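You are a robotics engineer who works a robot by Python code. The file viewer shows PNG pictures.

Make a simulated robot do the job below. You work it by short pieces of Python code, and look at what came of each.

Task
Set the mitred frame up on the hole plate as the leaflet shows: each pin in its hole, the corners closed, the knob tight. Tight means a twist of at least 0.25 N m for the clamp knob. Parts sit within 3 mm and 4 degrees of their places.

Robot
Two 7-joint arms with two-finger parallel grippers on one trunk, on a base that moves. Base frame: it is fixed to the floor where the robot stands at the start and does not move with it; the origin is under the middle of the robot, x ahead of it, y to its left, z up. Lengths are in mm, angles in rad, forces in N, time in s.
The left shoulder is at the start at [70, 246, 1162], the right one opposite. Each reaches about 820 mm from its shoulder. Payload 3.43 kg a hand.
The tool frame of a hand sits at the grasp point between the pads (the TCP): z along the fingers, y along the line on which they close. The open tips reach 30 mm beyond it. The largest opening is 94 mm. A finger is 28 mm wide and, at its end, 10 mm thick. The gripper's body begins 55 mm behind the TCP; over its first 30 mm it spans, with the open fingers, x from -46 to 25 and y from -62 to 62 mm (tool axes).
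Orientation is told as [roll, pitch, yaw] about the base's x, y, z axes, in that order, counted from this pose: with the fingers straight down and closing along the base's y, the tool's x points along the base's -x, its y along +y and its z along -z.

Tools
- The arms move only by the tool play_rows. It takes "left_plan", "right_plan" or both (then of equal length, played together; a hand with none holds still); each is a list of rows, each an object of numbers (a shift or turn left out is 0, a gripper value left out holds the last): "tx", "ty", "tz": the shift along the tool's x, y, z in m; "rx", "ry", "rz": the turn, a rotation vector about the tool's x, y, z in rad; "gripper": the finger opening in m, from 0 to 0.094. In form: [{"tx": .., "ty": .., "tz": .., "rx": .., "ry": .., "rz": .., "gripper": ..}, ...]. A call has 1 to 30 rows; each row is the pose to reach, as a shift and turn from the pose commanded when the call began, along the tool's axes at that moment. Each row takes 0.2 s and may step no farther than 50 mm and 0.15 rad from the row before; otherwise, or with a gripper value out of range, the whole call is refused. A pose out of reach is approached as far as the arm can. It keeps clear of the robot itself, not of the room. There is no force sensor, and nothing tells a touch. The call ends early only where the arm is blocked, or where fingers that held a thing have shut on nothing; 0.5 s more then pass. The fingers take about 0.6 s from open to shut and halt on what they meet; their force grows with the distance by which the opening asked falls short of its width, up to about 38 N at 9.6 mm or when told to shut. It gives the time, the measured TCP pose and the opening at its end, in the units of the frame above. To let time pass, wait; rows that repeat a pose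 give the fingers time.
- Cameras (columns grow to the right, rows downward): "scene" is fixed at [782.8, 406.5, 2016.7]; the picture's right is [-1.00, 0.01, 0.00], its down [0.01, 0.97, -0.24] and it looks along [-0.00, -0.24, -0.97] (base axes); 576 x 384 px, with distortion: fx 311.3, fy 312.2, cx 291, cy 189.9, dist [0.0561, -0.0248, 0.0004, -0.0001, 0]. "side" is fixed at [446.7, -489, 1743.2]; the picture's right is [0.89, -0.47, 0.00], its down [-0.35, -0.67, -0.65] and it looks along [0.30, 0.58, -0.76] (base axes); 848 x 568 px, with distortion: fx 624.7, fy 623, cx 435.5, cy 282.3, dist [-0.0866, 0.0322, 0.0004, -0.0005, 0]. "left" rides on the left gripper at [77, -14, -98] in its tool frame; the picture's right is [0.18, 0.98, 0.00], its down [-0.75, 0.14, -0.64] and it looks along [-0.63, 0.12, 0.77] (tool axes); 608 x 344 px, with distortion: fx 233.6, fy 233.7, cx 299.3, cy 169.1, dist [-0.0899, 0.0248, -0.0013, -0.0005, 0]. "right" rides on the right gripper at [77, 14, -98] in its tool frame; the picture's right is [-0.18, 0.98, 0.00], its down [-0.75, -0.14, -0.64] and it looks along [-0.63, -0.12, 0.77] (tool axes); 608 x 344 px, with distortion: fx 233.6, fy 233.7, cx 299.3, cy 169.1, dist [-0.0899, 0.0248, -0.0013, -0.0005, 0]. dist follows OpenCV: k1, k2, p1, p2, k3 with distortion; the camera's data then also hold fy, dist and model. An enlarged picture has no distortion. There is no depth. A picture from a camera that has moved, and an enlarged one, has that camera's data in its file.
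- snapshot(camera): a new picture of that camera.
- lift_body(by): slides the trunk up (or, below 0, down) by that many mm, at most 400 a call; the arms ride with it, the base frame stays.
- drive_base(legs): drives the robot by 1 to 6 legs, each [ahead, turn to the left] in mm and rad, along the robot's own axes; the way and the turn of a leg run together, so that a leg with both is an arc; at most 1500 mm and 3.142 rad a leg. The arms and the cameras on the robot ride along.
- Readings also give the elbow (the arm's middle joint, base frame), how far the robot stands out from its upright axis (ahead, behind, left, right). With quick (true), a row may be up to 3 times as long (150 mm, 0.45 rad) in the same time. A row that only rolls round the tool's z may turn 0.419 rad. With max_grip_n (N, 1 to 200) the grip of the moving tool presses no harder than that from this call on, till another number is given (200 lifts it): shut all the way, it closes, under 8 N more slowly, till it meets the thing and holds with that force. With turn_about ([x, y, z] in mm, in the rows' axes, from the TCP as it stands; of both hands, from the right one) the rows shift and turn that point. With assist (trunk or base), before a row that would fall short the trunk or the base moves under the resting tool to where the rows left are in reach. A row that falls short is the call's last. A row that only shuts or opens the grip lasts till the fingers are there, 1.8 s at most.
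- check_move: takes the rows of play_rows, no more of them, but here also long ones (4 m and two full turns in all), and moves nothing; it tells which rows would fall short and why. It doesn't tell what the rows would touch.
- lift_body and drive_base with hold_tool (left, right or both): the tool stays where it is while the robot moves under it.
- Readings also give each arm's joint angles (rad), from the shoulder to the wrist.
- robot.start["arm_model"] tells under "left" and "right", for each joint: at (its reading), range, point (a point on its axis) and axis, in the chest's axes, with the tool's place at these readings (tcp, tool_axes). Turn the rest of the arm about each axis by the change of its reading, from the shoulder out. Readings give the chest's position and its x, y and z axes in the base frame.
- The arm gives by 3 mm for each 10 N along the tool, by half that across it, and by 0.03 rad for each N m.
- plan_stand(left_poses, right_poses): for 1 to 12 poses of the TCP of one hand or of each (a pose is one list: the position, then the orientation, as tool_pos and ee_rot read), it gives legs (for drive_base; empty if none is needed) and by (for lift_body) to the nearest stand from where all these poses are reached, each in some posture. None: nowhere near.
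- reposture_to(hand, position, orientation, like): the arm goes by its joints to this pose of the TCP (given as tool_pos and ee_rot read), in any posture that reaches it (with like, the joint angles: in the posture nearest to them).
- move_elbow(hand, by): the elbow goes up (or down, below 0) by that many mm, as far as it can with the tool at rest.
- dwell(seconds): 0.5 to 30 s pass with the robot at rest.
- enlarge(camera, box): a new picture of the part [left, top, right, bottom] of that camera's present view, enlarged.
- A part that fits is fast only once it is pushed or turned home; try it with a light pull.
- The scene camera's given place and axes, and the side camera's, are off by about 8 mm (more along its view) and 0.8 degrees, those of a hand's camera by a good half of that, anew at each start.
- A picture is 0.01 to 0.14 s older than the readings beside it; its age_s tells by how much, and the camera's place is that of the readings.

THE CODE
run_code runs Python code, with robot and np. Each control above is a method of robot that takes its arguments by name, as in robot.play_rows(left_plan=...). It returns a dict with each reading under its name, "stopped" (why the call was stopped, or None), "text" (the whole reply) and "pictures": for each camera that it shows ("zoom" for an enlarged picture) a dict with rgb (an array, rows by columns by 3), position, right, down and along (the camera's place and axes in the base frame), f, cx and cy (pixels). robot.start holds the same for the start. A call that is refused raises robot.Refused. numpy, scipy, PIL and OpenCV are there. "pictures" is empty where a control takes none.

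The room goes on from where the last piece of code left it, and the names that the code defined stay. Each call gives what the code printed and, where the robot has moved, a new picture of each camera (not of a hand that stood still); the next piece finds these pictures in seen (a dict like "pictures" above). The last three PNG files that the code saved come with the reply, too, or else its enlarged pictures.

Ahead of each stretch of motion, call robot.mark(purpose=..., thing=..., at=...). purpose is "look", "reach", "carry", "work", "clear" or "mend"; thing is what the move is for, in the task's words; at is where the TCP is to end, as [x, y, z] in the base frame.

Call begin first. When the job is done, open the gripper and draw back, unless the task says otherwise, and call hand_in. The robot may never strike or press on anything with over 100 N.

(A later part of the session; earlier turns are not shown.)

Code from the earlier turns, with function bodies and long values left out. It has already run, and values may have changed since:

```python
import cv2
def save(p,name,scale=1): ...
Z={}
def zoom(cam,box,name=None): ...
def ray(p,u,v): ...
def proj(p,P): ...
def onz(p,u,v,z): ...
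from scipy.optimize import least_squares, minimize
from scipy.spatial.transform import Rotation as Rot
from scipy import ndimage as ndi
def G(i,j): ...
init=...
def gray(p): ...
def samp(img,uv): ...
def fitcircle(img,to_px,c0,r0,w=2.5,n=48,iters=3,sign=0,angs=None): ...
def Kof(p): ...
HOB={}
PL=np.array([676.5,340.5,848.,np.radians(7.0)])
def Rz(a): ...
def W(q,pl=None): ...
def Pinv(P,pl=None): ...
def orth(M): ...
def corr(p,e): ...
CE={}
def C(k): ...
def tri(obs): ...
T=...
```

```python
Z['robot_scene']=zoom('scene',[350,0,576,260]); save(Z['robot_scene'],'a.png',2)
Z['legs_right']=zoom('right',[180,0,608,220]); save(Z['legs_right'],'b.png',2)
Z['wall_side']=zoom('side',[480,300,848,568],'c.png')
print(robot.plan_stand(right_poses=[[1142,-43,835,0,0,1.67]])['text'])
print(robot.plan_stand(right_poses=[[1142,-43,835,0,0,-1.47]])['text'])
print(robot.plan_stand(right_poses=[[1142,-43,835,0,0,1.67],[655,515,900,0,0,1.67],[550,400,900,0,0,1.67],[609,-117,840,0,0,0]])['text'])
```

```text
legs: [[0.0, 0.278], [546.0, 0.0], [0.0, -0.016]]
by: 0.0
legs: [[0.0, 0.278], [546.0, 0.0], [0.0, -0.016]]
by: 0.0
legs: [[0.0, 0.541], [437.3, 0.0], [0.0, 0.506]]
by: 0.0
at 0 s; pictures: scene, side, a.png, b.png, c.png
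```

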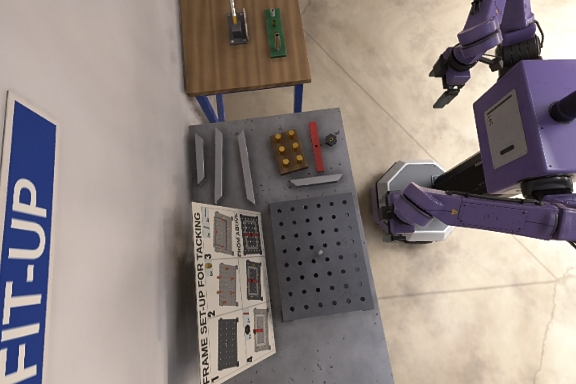

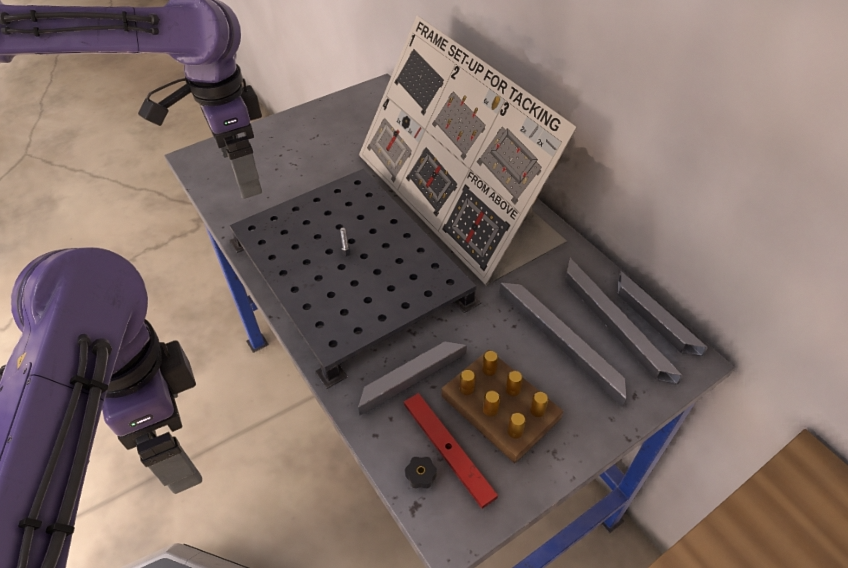

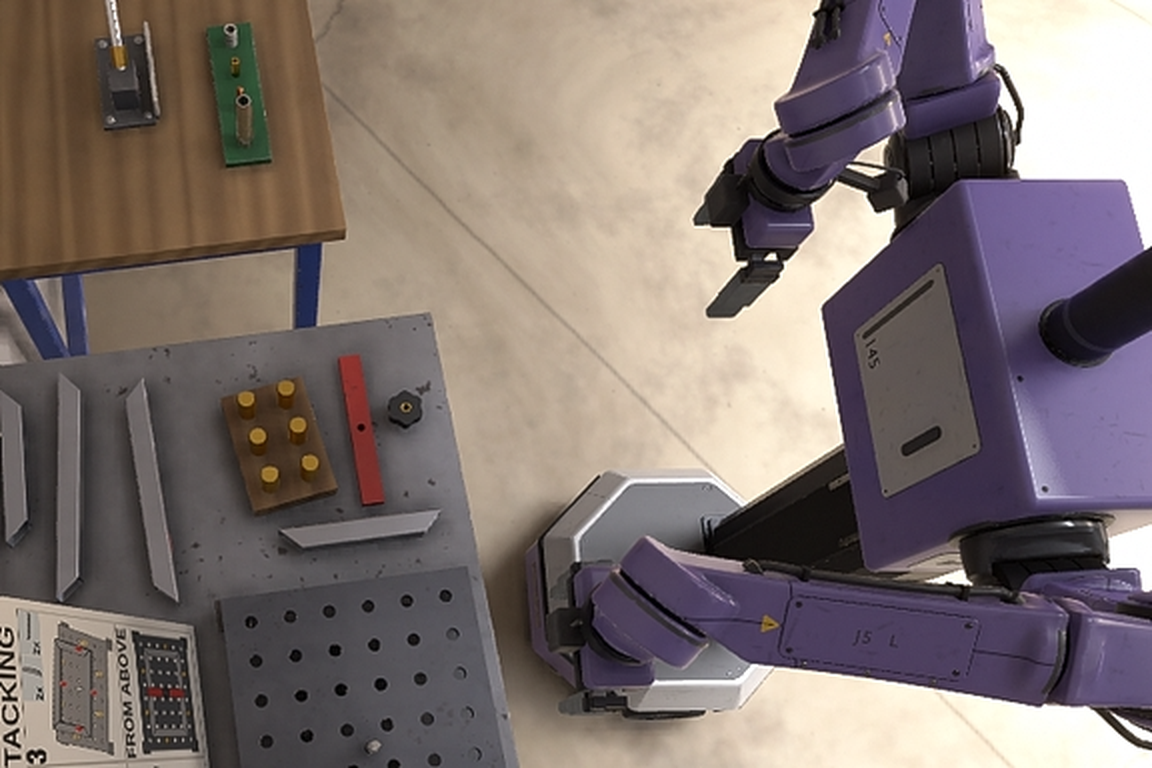

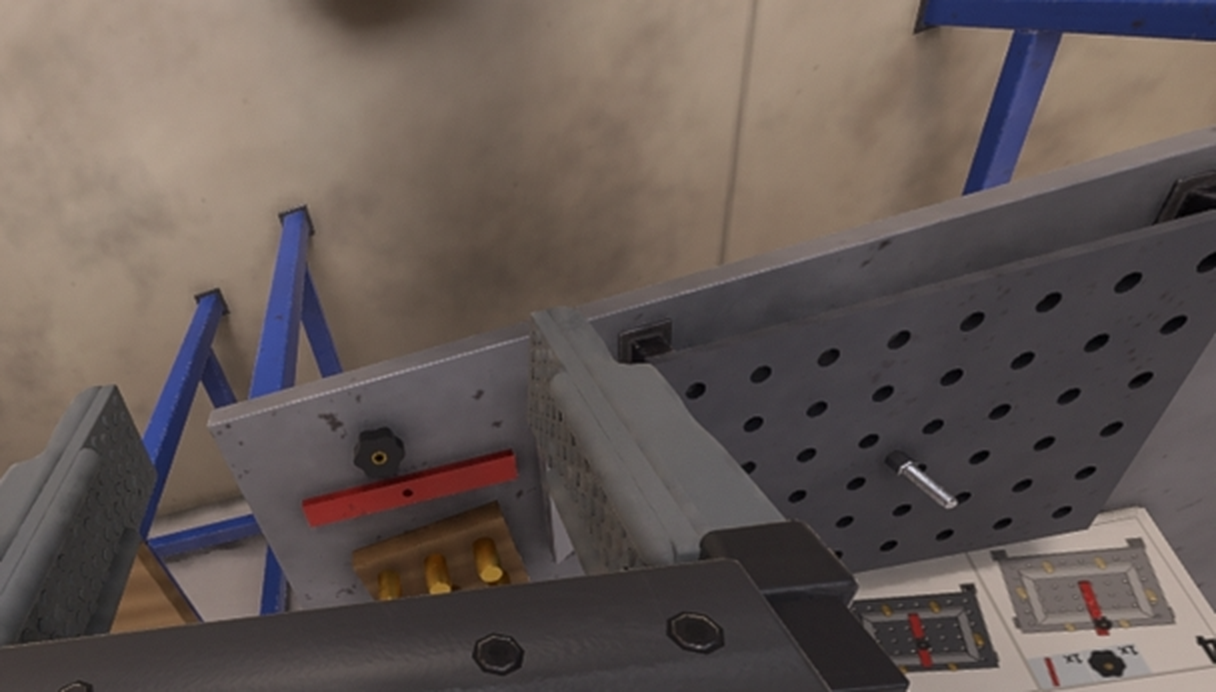

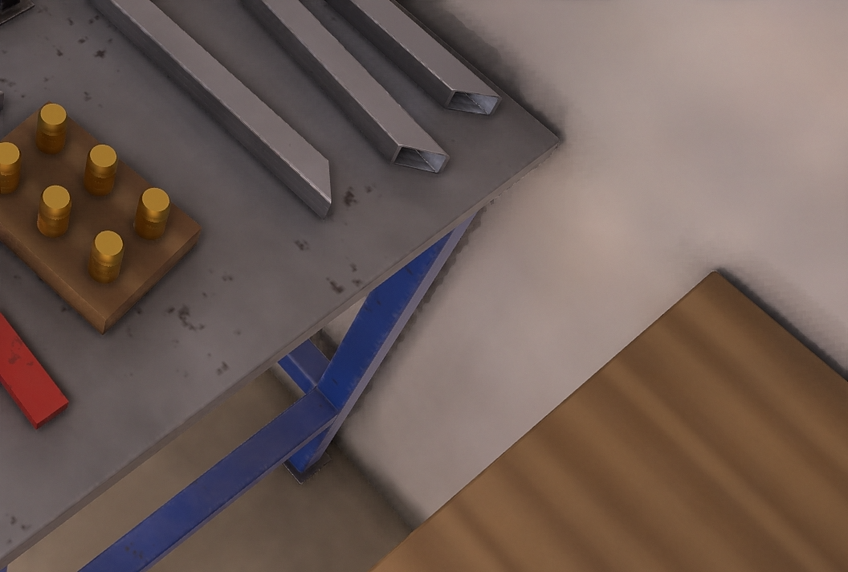

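```python
for c in ['side','scene','left','right']: Z['full_'+c]=robot.start['pictures'][c]
def pr(n,X): print(n,np.round(X,1),'plate frame',Pinv(X).round(1))
pr('wall foot',onz(C('wall_side'),415,522,0)); pr('wall foot',onz(C('wall_side'),345,445,0)); pr('wall foot',onz(C('wall_side'),325,335,0))
pr('wall foot scene',onz(C('full_scene'),206,118,0))
pr('wall foot far',onz(C('full_side'),268,135,0))
pr('table RB',onz(C('wall_side'),560,141,798))
pr('table RF',onz(C('robot_scene'),215,156.5,798))
pr('table LF',onz(C('full_side'),166,154,798))
pr('table LB',onz(C('full_side'),388,74,798))
pr('leg RF',onz(C('legs_right'),147,108,0)); pr('leg LF',onz(C('full_side'),257,343,0)); pr('leg RB',onz(C('wall_side'),305,465,0))
for n,o in {'leafTR':[('full_side',(576,127)),('full_scene',(191.5,201.5))],'leafBR':[('plate_side',(746,309)),('plate_scene',(109.5,63.5))]}.items():
    X,e=tri([(C(k),uv) for k,uv in o]); pr(n,X); print(e)
# column and chest, from the scene camera
for n,uv in {'col foot':(352,277),'chest bot R':(411,153),'chest bot L':(432,285),'chest top R':(479,90),'chest top L':(518,255),'base front':(265,295)}.items():
    print(n,[onz(C('robot_scene'),*uv,z).round() .tolist() for z in ([100,150,200,250] if 'chest' not in n else [900,950,1000,1250,1300])])
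Z['col_scene']=zoom('scene',[420,140,520,215]); save(Z['col_scene'],'a.png',2)
Z['wf_scene']=zoom('scene',[170,80,250,135]); save(Z['wf_scene'],'b.png',2)
```

```text
wall foot [1239.4 -306.    -0. ] plate frame [ 479.9 -710.3 -848. ]
wall foot [1222.9 -184.     0. ] plate frame [ 478.4 -587.2 -848. ]
wall foot [1299.5  -45.6    0. ] plate frame [ 571.3 -459.2 -848. ]
wall foot scene [1361.3 -643.4    0. ] plate frame [  559.8 -1060.1  -848. ]
wall foot far [ 861. 2006.    0.] plate frame [ 386.1 1630.6 -848. ]
table RB [1203.3 -199.9  798. ] plate frame [ 457.1 -600.6  -50. ]
table RF [ 562.9 -273.9  798. ] plate frame [-187.7 -596.   -50. ]
table LF [421. 911. 798.] plate frame [-184.   597.4  -50. ]
table LB [1058.   983.8  798. ] plate frame [457.1 592.1 -50. ]
leg RF [ 591.6 -234.     0. ] plate frame [-154.3 -559.8 -848. ]
leg LF [467.7 878.2   0. ] plate frame [-141.7  559.2 -848. ]
leg RB [1157.6 -180.2    0. ] plate frame [ 414.  -575.5 -848. ]
leafTR [1072.9  198.2 1106.9] plate frame [ 376.1 -189.6  258.9]
[0.58, 0.58]
leafBR [898.8 177.7 803.9] plate frame [ 200.8 -188.7  -44.1]
[0.66, 0.66]
col foot [[-115.0, -87.0, 100.0], [-92.0, -75.0, 150.0], [-68.0, -62.0, 200.0], [-45.0, -49.0, 250.0]]
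chest bot R [[62.0, -221.0, 900.0], [94.0, -193.0, 950.0], [127.0, -166.0, 1000.0], [289.0, -27.0, 1250.0], [321.0, 1.0, 1300.0]]
chest bot L [[67.0, 138.0, 900.0], [99.0, 150.0, 950.0], [131.0, 161.0, 1000.0], [292.0, 220.0, 1250.0], [324.0, 231.0, 1300.0]]
chest top R [[-155.0, -410.0, 900.0], [-113.0, -374.0, 950.0], [-71.0, -338.0, 1000.0], [140.0, -157.0, 1250.0], [182.0, -120.0, 1300.0]]
chest top L [[-162.0, 64.0, 900.0], [-119.0, 79.0, 950.0], [-77.0, 94.0, 1000.0], [135.0, 169.0, 1250.0], [178.0, 184.0, 1300.0]]
base front [[260.0, -15.0, 100.0], [274.0, -4.0, 150.0], [287.0, 7.0, 200.0], [301.0, 18.0, 250.0]]
at 0 s; pictures: a.png, b.png
```

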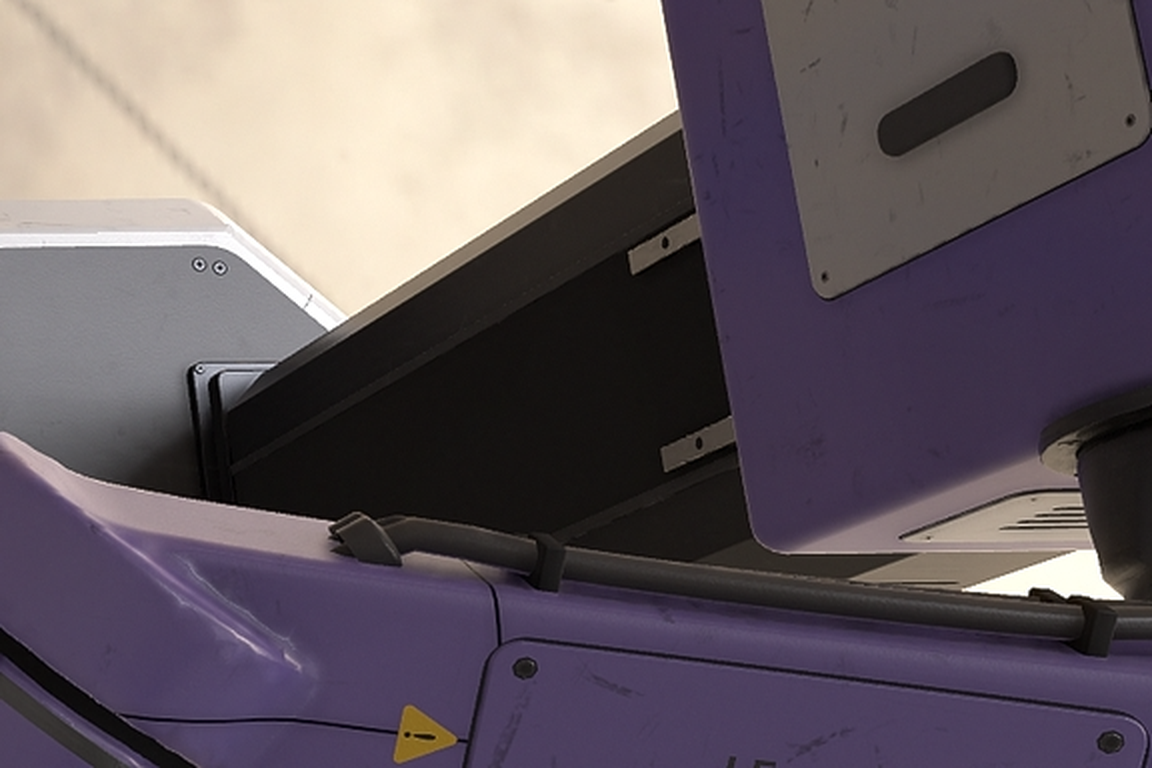

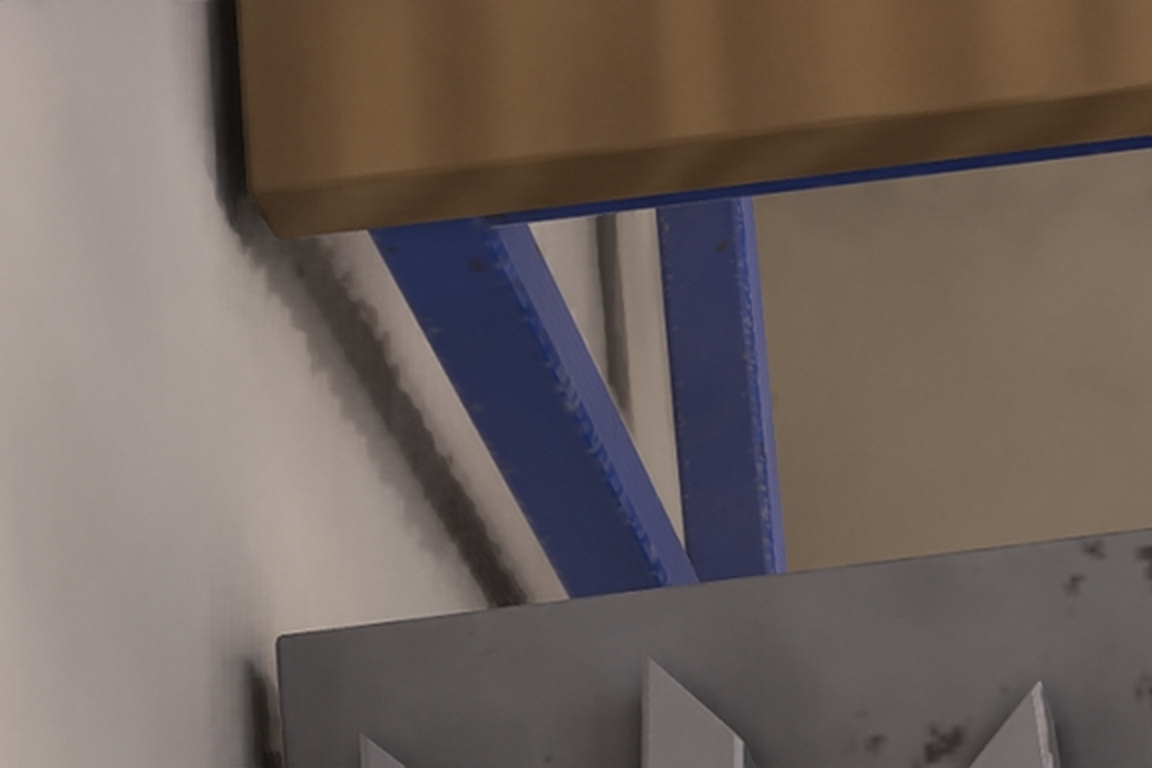

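```python
AM=robot.start['arm_model']
R0=np.diag([-1.,1,-1])
def Rtool(rpy): return Rot.from_euler('xyz',rpy).as_matrix()@R0
def rpy_of(R): return Rot.from_matrix(R@R0).as_euler('xyz')
def rodr(a,t):
    K=np.array([[0,-a[2],a[1]],[a[2],0,-a[0]],[-a[1],a[0],0]]); return np.eye(3)+np.sin(t)*K+(1-np.cos(t))*K@K
AMn={h:{k:np.array(v,float) for k,v in AM[h].items()} for h in AM}
for h in AMn: AMn[h]['axis']/=np.linalg.norm(AMn[h]['axis'],axis=1)[:,None]
def fk(q,h='right'):
    m=AMn[h]; R=np.eye(3); t=np.zeros(3); pts=[];axs=[]
    for i in range(7):
        pts.append(R@m['point'][i]+t); axs.append(R@m['axis'][i])
        Ri=rodr(m['axis'][i],q[i]-m['at'][i]); ti=m['point'][i]-Ri@m['point'][i]
        t=R@ti+t; R=R@Ri
    return R@m['tcp']+t, R@orth(m['tool_axes'].T), np.array(pts),np.array(axs)
q0=AMn['right']['at'].copy()
for e in [0.035,0.3,0.5,0.7,1.0,1.5,2,2.3,2.5]:
    q=q0.copy(); q[3]=e; P,R,pts,ax=fk(q); print(e,np.linalg.norm(pts[5]-pts[1]).round(1),np.linalg.norm(P-pts[5]).round(1))
S=robot.start
def intool(X,s,h='right'): return (np.asarray(X)-np.array(s[h+'_tool_pos']))@Rtool(s[h+'_ee_rot'])
Z['rh_side']=zoom('side',[0,230,230,500],'a.png')
Z['rh_scene']=zoom('scene',[420,0,530,115]); save(Z['rh_scene'],'b.png',2)
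Z['lh_scene']=zoom('scene',[375,175,445,250]); save(Z['lh_scene'],'c.png',2)
```

```text
0.035 625.0 190.0
0.3 626.0 190.0
0.5 619.4 190.0
0.7 606.8 190.0
1.0 576.5 190.0
1.5 498.0 190.0
2 388.9 190.0
2.3 311.7 190.0
2.5 256.6 190.0
at 0 s; pictures: a.png, b.png, c.png
```

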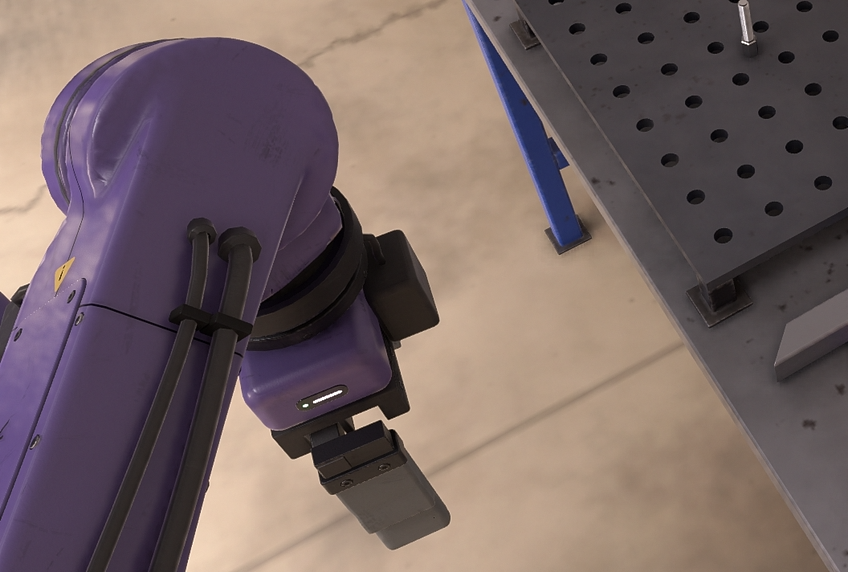

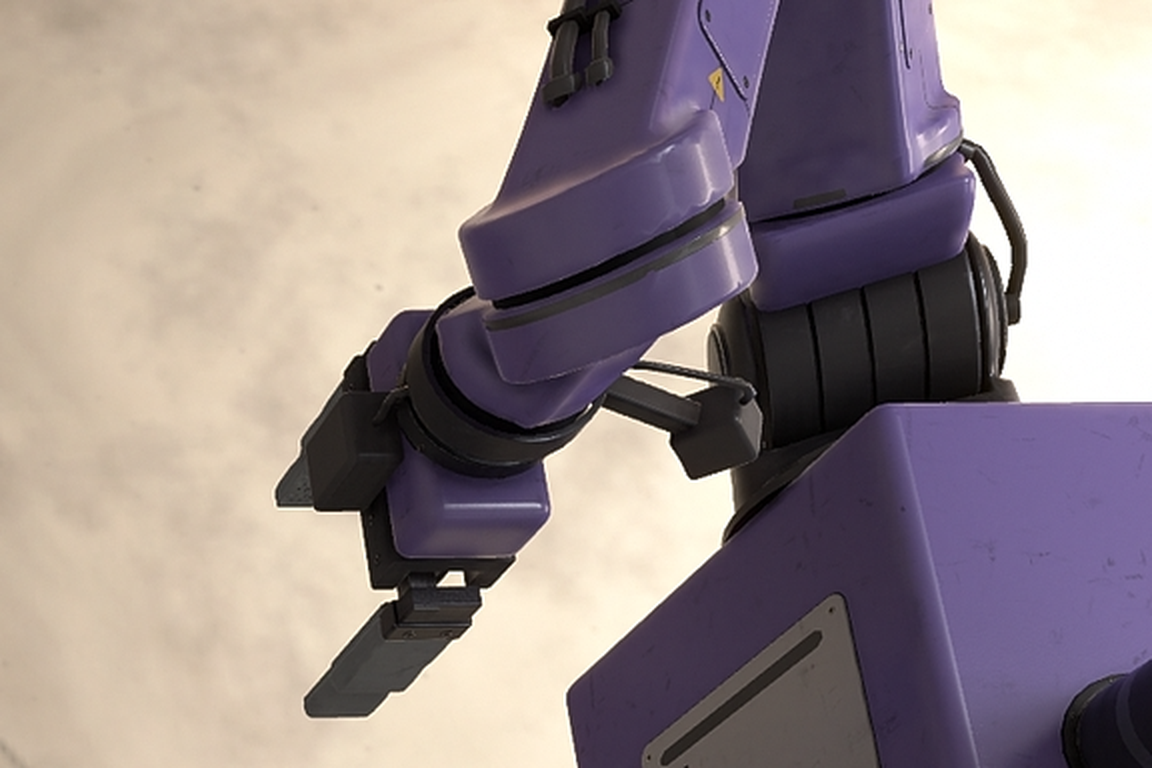

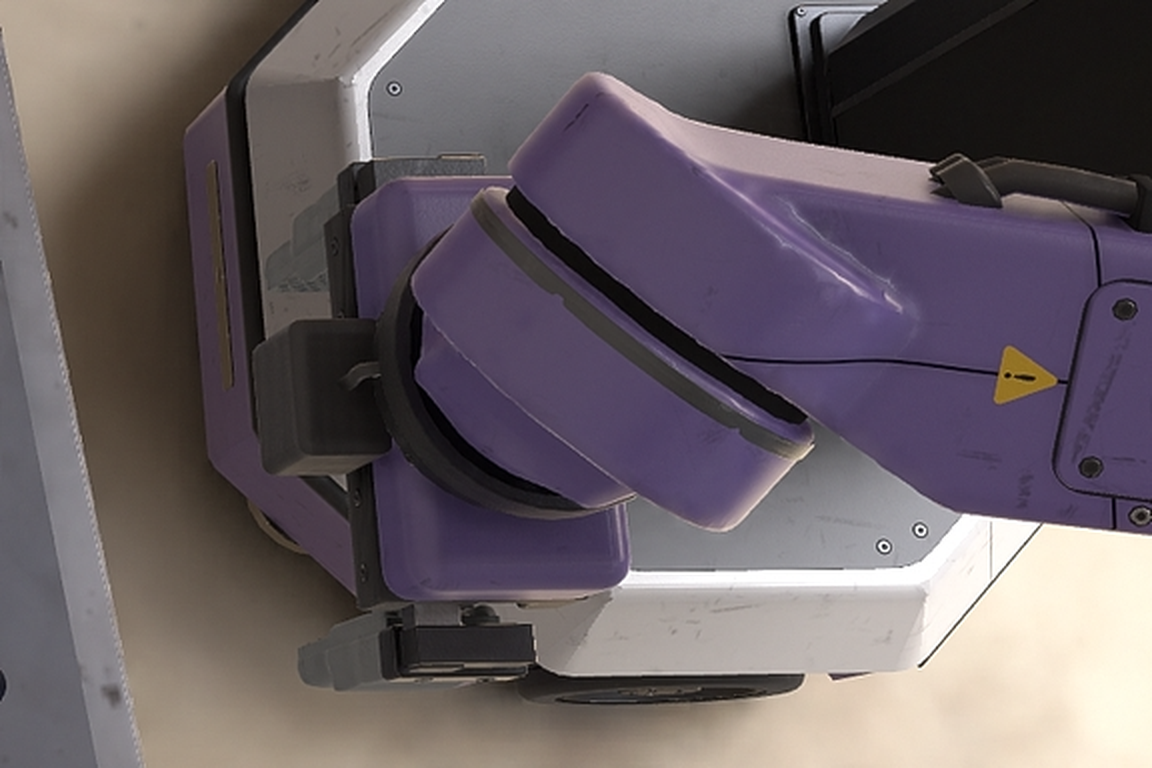

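```python
def topview(p,c,z,half,res=0.25,yaw=0):
    hx,hy=half if hasattr(half,'__len__') else (half,half)
    a=np.arange(hx,-hx,-res); b=np.arange(hy,-hy,-res)
    A,B=np.meshgrid(a,b,indexing='ij')
    P=np.stack([A,B,0*A],-1).reshape(-1,3)@Rz(yaw).T+[c[0],c[1],z]
    uv=proj(p,P).reshape(A.shape+(2,)).astype(np.float32)
    return cv2.remap(p['rgb'],uv[...,0],uv[...,1],cv2.INTER_CUBIC)
def circ(p,c,z,r,**kw):
    tp=lambda P:proj(p,np.c_[np.atleast_2d(P),np.full(len(np.atleast_2d(P)),z)])
    cc,rr,e=fitcircle(p['rgb'].astype(np.float32),tp,c[:2],r,**kw)
    return cc,rr,e,tp(cc)[0]
PINS=[]
for uv in [(429.5,155),(498,216),(571,280),(494,102),(563,160),(635.5,220)]:
    X=onz(C('parts_side'),*uv,867.5); ob=[]
    for k in ['parts_side','parts_scene']:
        cc,rr,e,q=circ(C(k),X,867.5,10.5,w=1.5); ob.append((C(k),q)); print('   ',k,cc.round(2),round(rr,2),round(e,2))
    X,e=tri(ob); print(X.round(2),e); PINS.append(X)
ob=[]
for k in ['parts_side','parts_scene','parts_left','parts_right']:
    cc,rr,e,q=circ(C(k),[609.2,-117.4],826,5.3,w=1); ob.append((C(k),q)); print('  knob',cc.round(2),round(rr,2),round(e,2))
KNOB,e=tri(ob); print(KNOB,e)
ob=[]
for k in ['parts_side','parts_scene','parts_left','parts_right']:
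    cc,rr,e,q=circ(C(k),[669.7,-95],810,5.7,w=1.5); ob.append((C(k),q)); print('  strap',cc.round(2),round(rr,2),round(e,2))
STRAP,e=tri(ob); print(STRAP,e)
Z['pin_side']=zoom('side',[450,345,560,440],'a.png')
Z['stud_side']=zoom('side',[320,215,370,265],'b.png')
Z['leafpin_side']=zoom('side',[478,88,512,118],'c.png')
```

```text
parts_side [743.35 -22.93] 10.55 0.12
    parts_scene [743.   -23.06] 10.51 0.14
[743.14 -23.02 867.76] [0.13, 0.13]
    parts_side [758.34 -75.95] 10.54 0.13
    parts_scene [757.99 -76.  ] 10.56 0.14
[758.13 -75.99 867.69] [0.15, 0.15]
    parts_side [ 773.25 -128.93] 10.54 0.19
    parts_scene [ 772.91 -128.77] 10.48 0.15
[ 773.07 -128.86  867.49] [0.18, 0.18]
    parts_side [796.29  -7.96] 10.54 0.14
    parts_scene [795.89  -8.17] 10.48 0.22
[796.01  -8.11 867.85] [0.14, 0.14]
    parts_side [811.3  -60.98] 10.56 0.14
    parts_scene [810.88 -60.99] 10.51 0.2
[811.04 -61.01 867.68] [0.18, 0.18]
    parts_side [ 826.27 -113.93] 10.59 0.2
    parts_scene [ 825.81 -113.84] 10.55 0.18
[ 826.   -113.91  867.61] [0.22, 0.22]
  knob [ 609.15 -117.63] 5.21 0.11
  knob [ 609.03 -117.07] 5.13 0.19
  knob [ 609.03 -117.59] 4.92 0.25
  knob [ 609.36 -117.36] 5.09 0.18
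[ 609.11500622 -117.40259172  826.00064476] [0.22, 0.32, 0.19, 0.2]
  strap [669.74 -95.31] 5.61 0.14
  strap [669.76 -94.71] 5.62 0.16
  strap [669.45 -95.05] 5.38 0.2
  strap [669.88 -95.01] 5.52 0.14
[669.74925332 -95.05858555 809.80618965] [0.17, 0.25, 0.24, 0.23]
at 0 s; pictures: a.png, b.png, c.png
```

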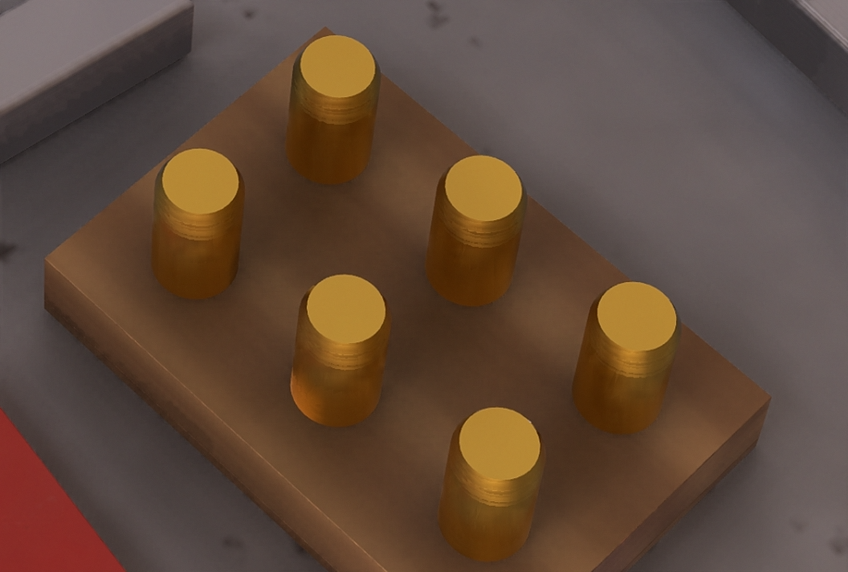

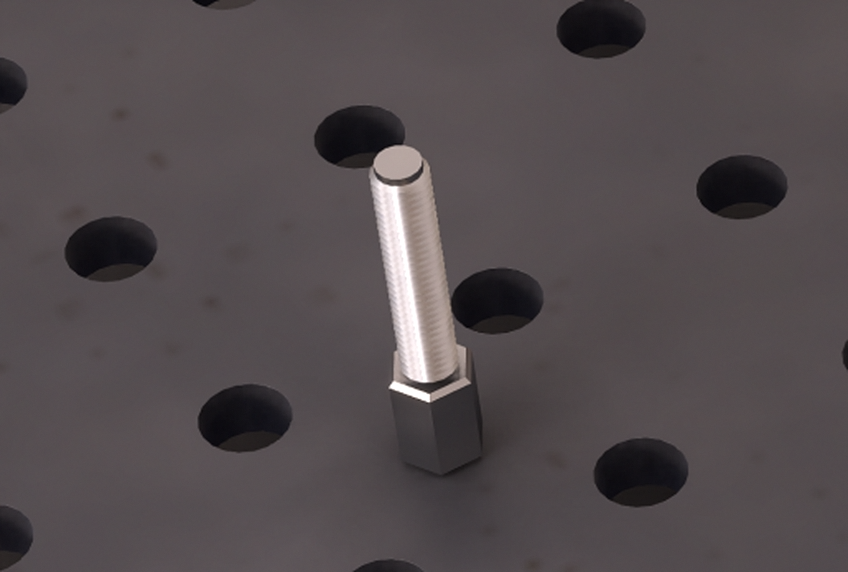

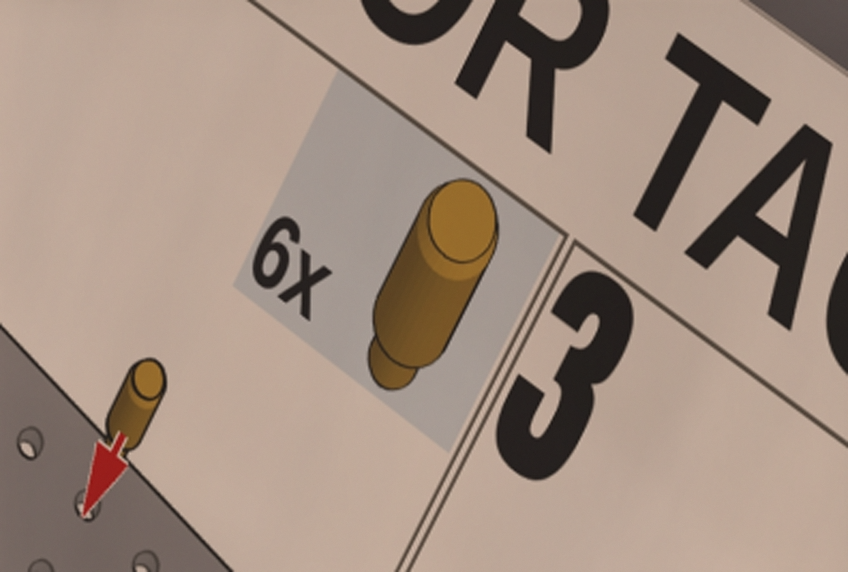

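```python
def barpoly(b,L,w=28):
    # b: centre x,y and direction of the outward normal
    P=np.array([[w/2,-L/2],[w/2,L/2],[-w/2,L/2-w],[-w/2,-L/2+w]])
    return P@Rz(b[2])[:2,:2].T+b[:2]
def rectpoly(b,L=220,w=30):
    P=np.array([[w/2,-L/2],[w/2,L/2],[-w/2,L/2],[-w/2,-L/2]])
    return P@Rz(b[2])[:2,:2].T+b[:2]
def h3(P,z): return np.c_[P,np.full(len(P),z)]
def overlay(p,polys,name,scale=2,col=(0,255,0)):
    im=cv2.resize(p['rgb'],None,fx=scale,fy=scale,interpolation=cv2.INTER_CUBIC)
    for P in polys:
        uv=(proj(p,P)+0.5)*scale-0.5
        cv2.polylines(im,[np.round(uv*16).astype(np.int32)],True,col,1,cv2.LINE_AA,4)
    if name: save(im,name)
    return im
def hs(x,y): return ((x+.5)/2-.5,(y+.5)/2-.5)
cl={'S1':[('parts_side',[(122.5,246),(427,70),(362,60),(140,188)]),('parts_scene',[hs(927,554),hs(398,625),hs(476,683),hs(876,629)])],
'L1':[('bars_side',[(70,127),(490,515),(485.5,444),(139,133)]),('bars_scene',[hs(812,719),hs(712,78),hs(660,144),hs(738,668)])],
'L2':[('bars_side',[(682,436),(301.5,44),(289,94),(600,420)]),('bars_scene',[hs(471,62),hs(462,709),hs(529,645),hs(531,115)])],
'S2':[('bars_side',[(767,342),(471.5,88),(469,139),(686,330)]),('bars_scene',[hs(298,111),hs(318,550),hs(380,484),hs(363,160)])]}
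BAR={}
for n,v in cl.items():
    Ps=[np.array([onz(C(k),*uv,826)[:2] for uv in uvs]) for k,uvs in v]
    P=np.mean(Ps,0); d=P[1]-P[0]
    f=least_squares(lambda x:np.concatenate([(barpoly(x[:3],x[3],x[4])-Q).ravel() for Q in Ps]),[*P.mean(0),np.arctan2(d[1],d[0])-np.pi/2,np.linalg.norm(d),28])
    BAR[n]=f.x; print(n,f.x[:2].round(1),np.degrees(f.x[2]).round(2),f.x[3:].round(1),np.abs(f.fun).max().round(1),Pinv([*f.x[:2],826]).round(1))
Ps=[np.array([onz(C('parts_side'),*uv,810)[:2] for uv in [(516,498),(292,207),(251,231),(472.5,529)]]),np.array([onz(C('parts_scene'),*hs(*uv),810)[:2] for uv in [(593,69),(669,541),(740,533),(660,61)]])]
f=least_squares(lambda x:np.concatenate([(rectpoly(x[:3],x[3],x[4])-Q).ravel() for Q in Ps]),[670,-95,.1,220,30]); STR=f.x; print(f.x,np.degrees(f.x[2]),np.abs(f.fun).max())
pl=[h3(barpoly(b[:3],322 if n[0]=='L' else 222,30),z) for n,b in BAR.items() for z in (798,826)]
overlay(C('bars_side'),pl,'a.png');overlay(C('bars_scene'),pl,'b.png',3);overlay(C('parts_left'),pl,'c.png',3);
```

```text
S1 [674.6  55.7] -82.87 [221.8  28.5] 1.6 [ -36.6 -282.5  -22. ]
L1 [957.1  -4.9] -170.51 [322.1  29.3] 1.7 [ 236.4 -377.   -22. ]
L2 [1065.7  -16.6] 2.1 [320.5  29.5] 1.3 [ 342.8 -401.9  -22. ]
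S2 [1141.5  -43.3] 6.12 [221.1  29.3] 1.3 [ 414.7 -437.6  -22. ]
[ 6.69764790e+02 -9.53609816e+01  1.21395440e-01  2.18547730e+02
  2.97005858e+01] 6.9554463582093575 1.0329651188147295
at 0 s; pictures: a.png, b.png, c.png
```

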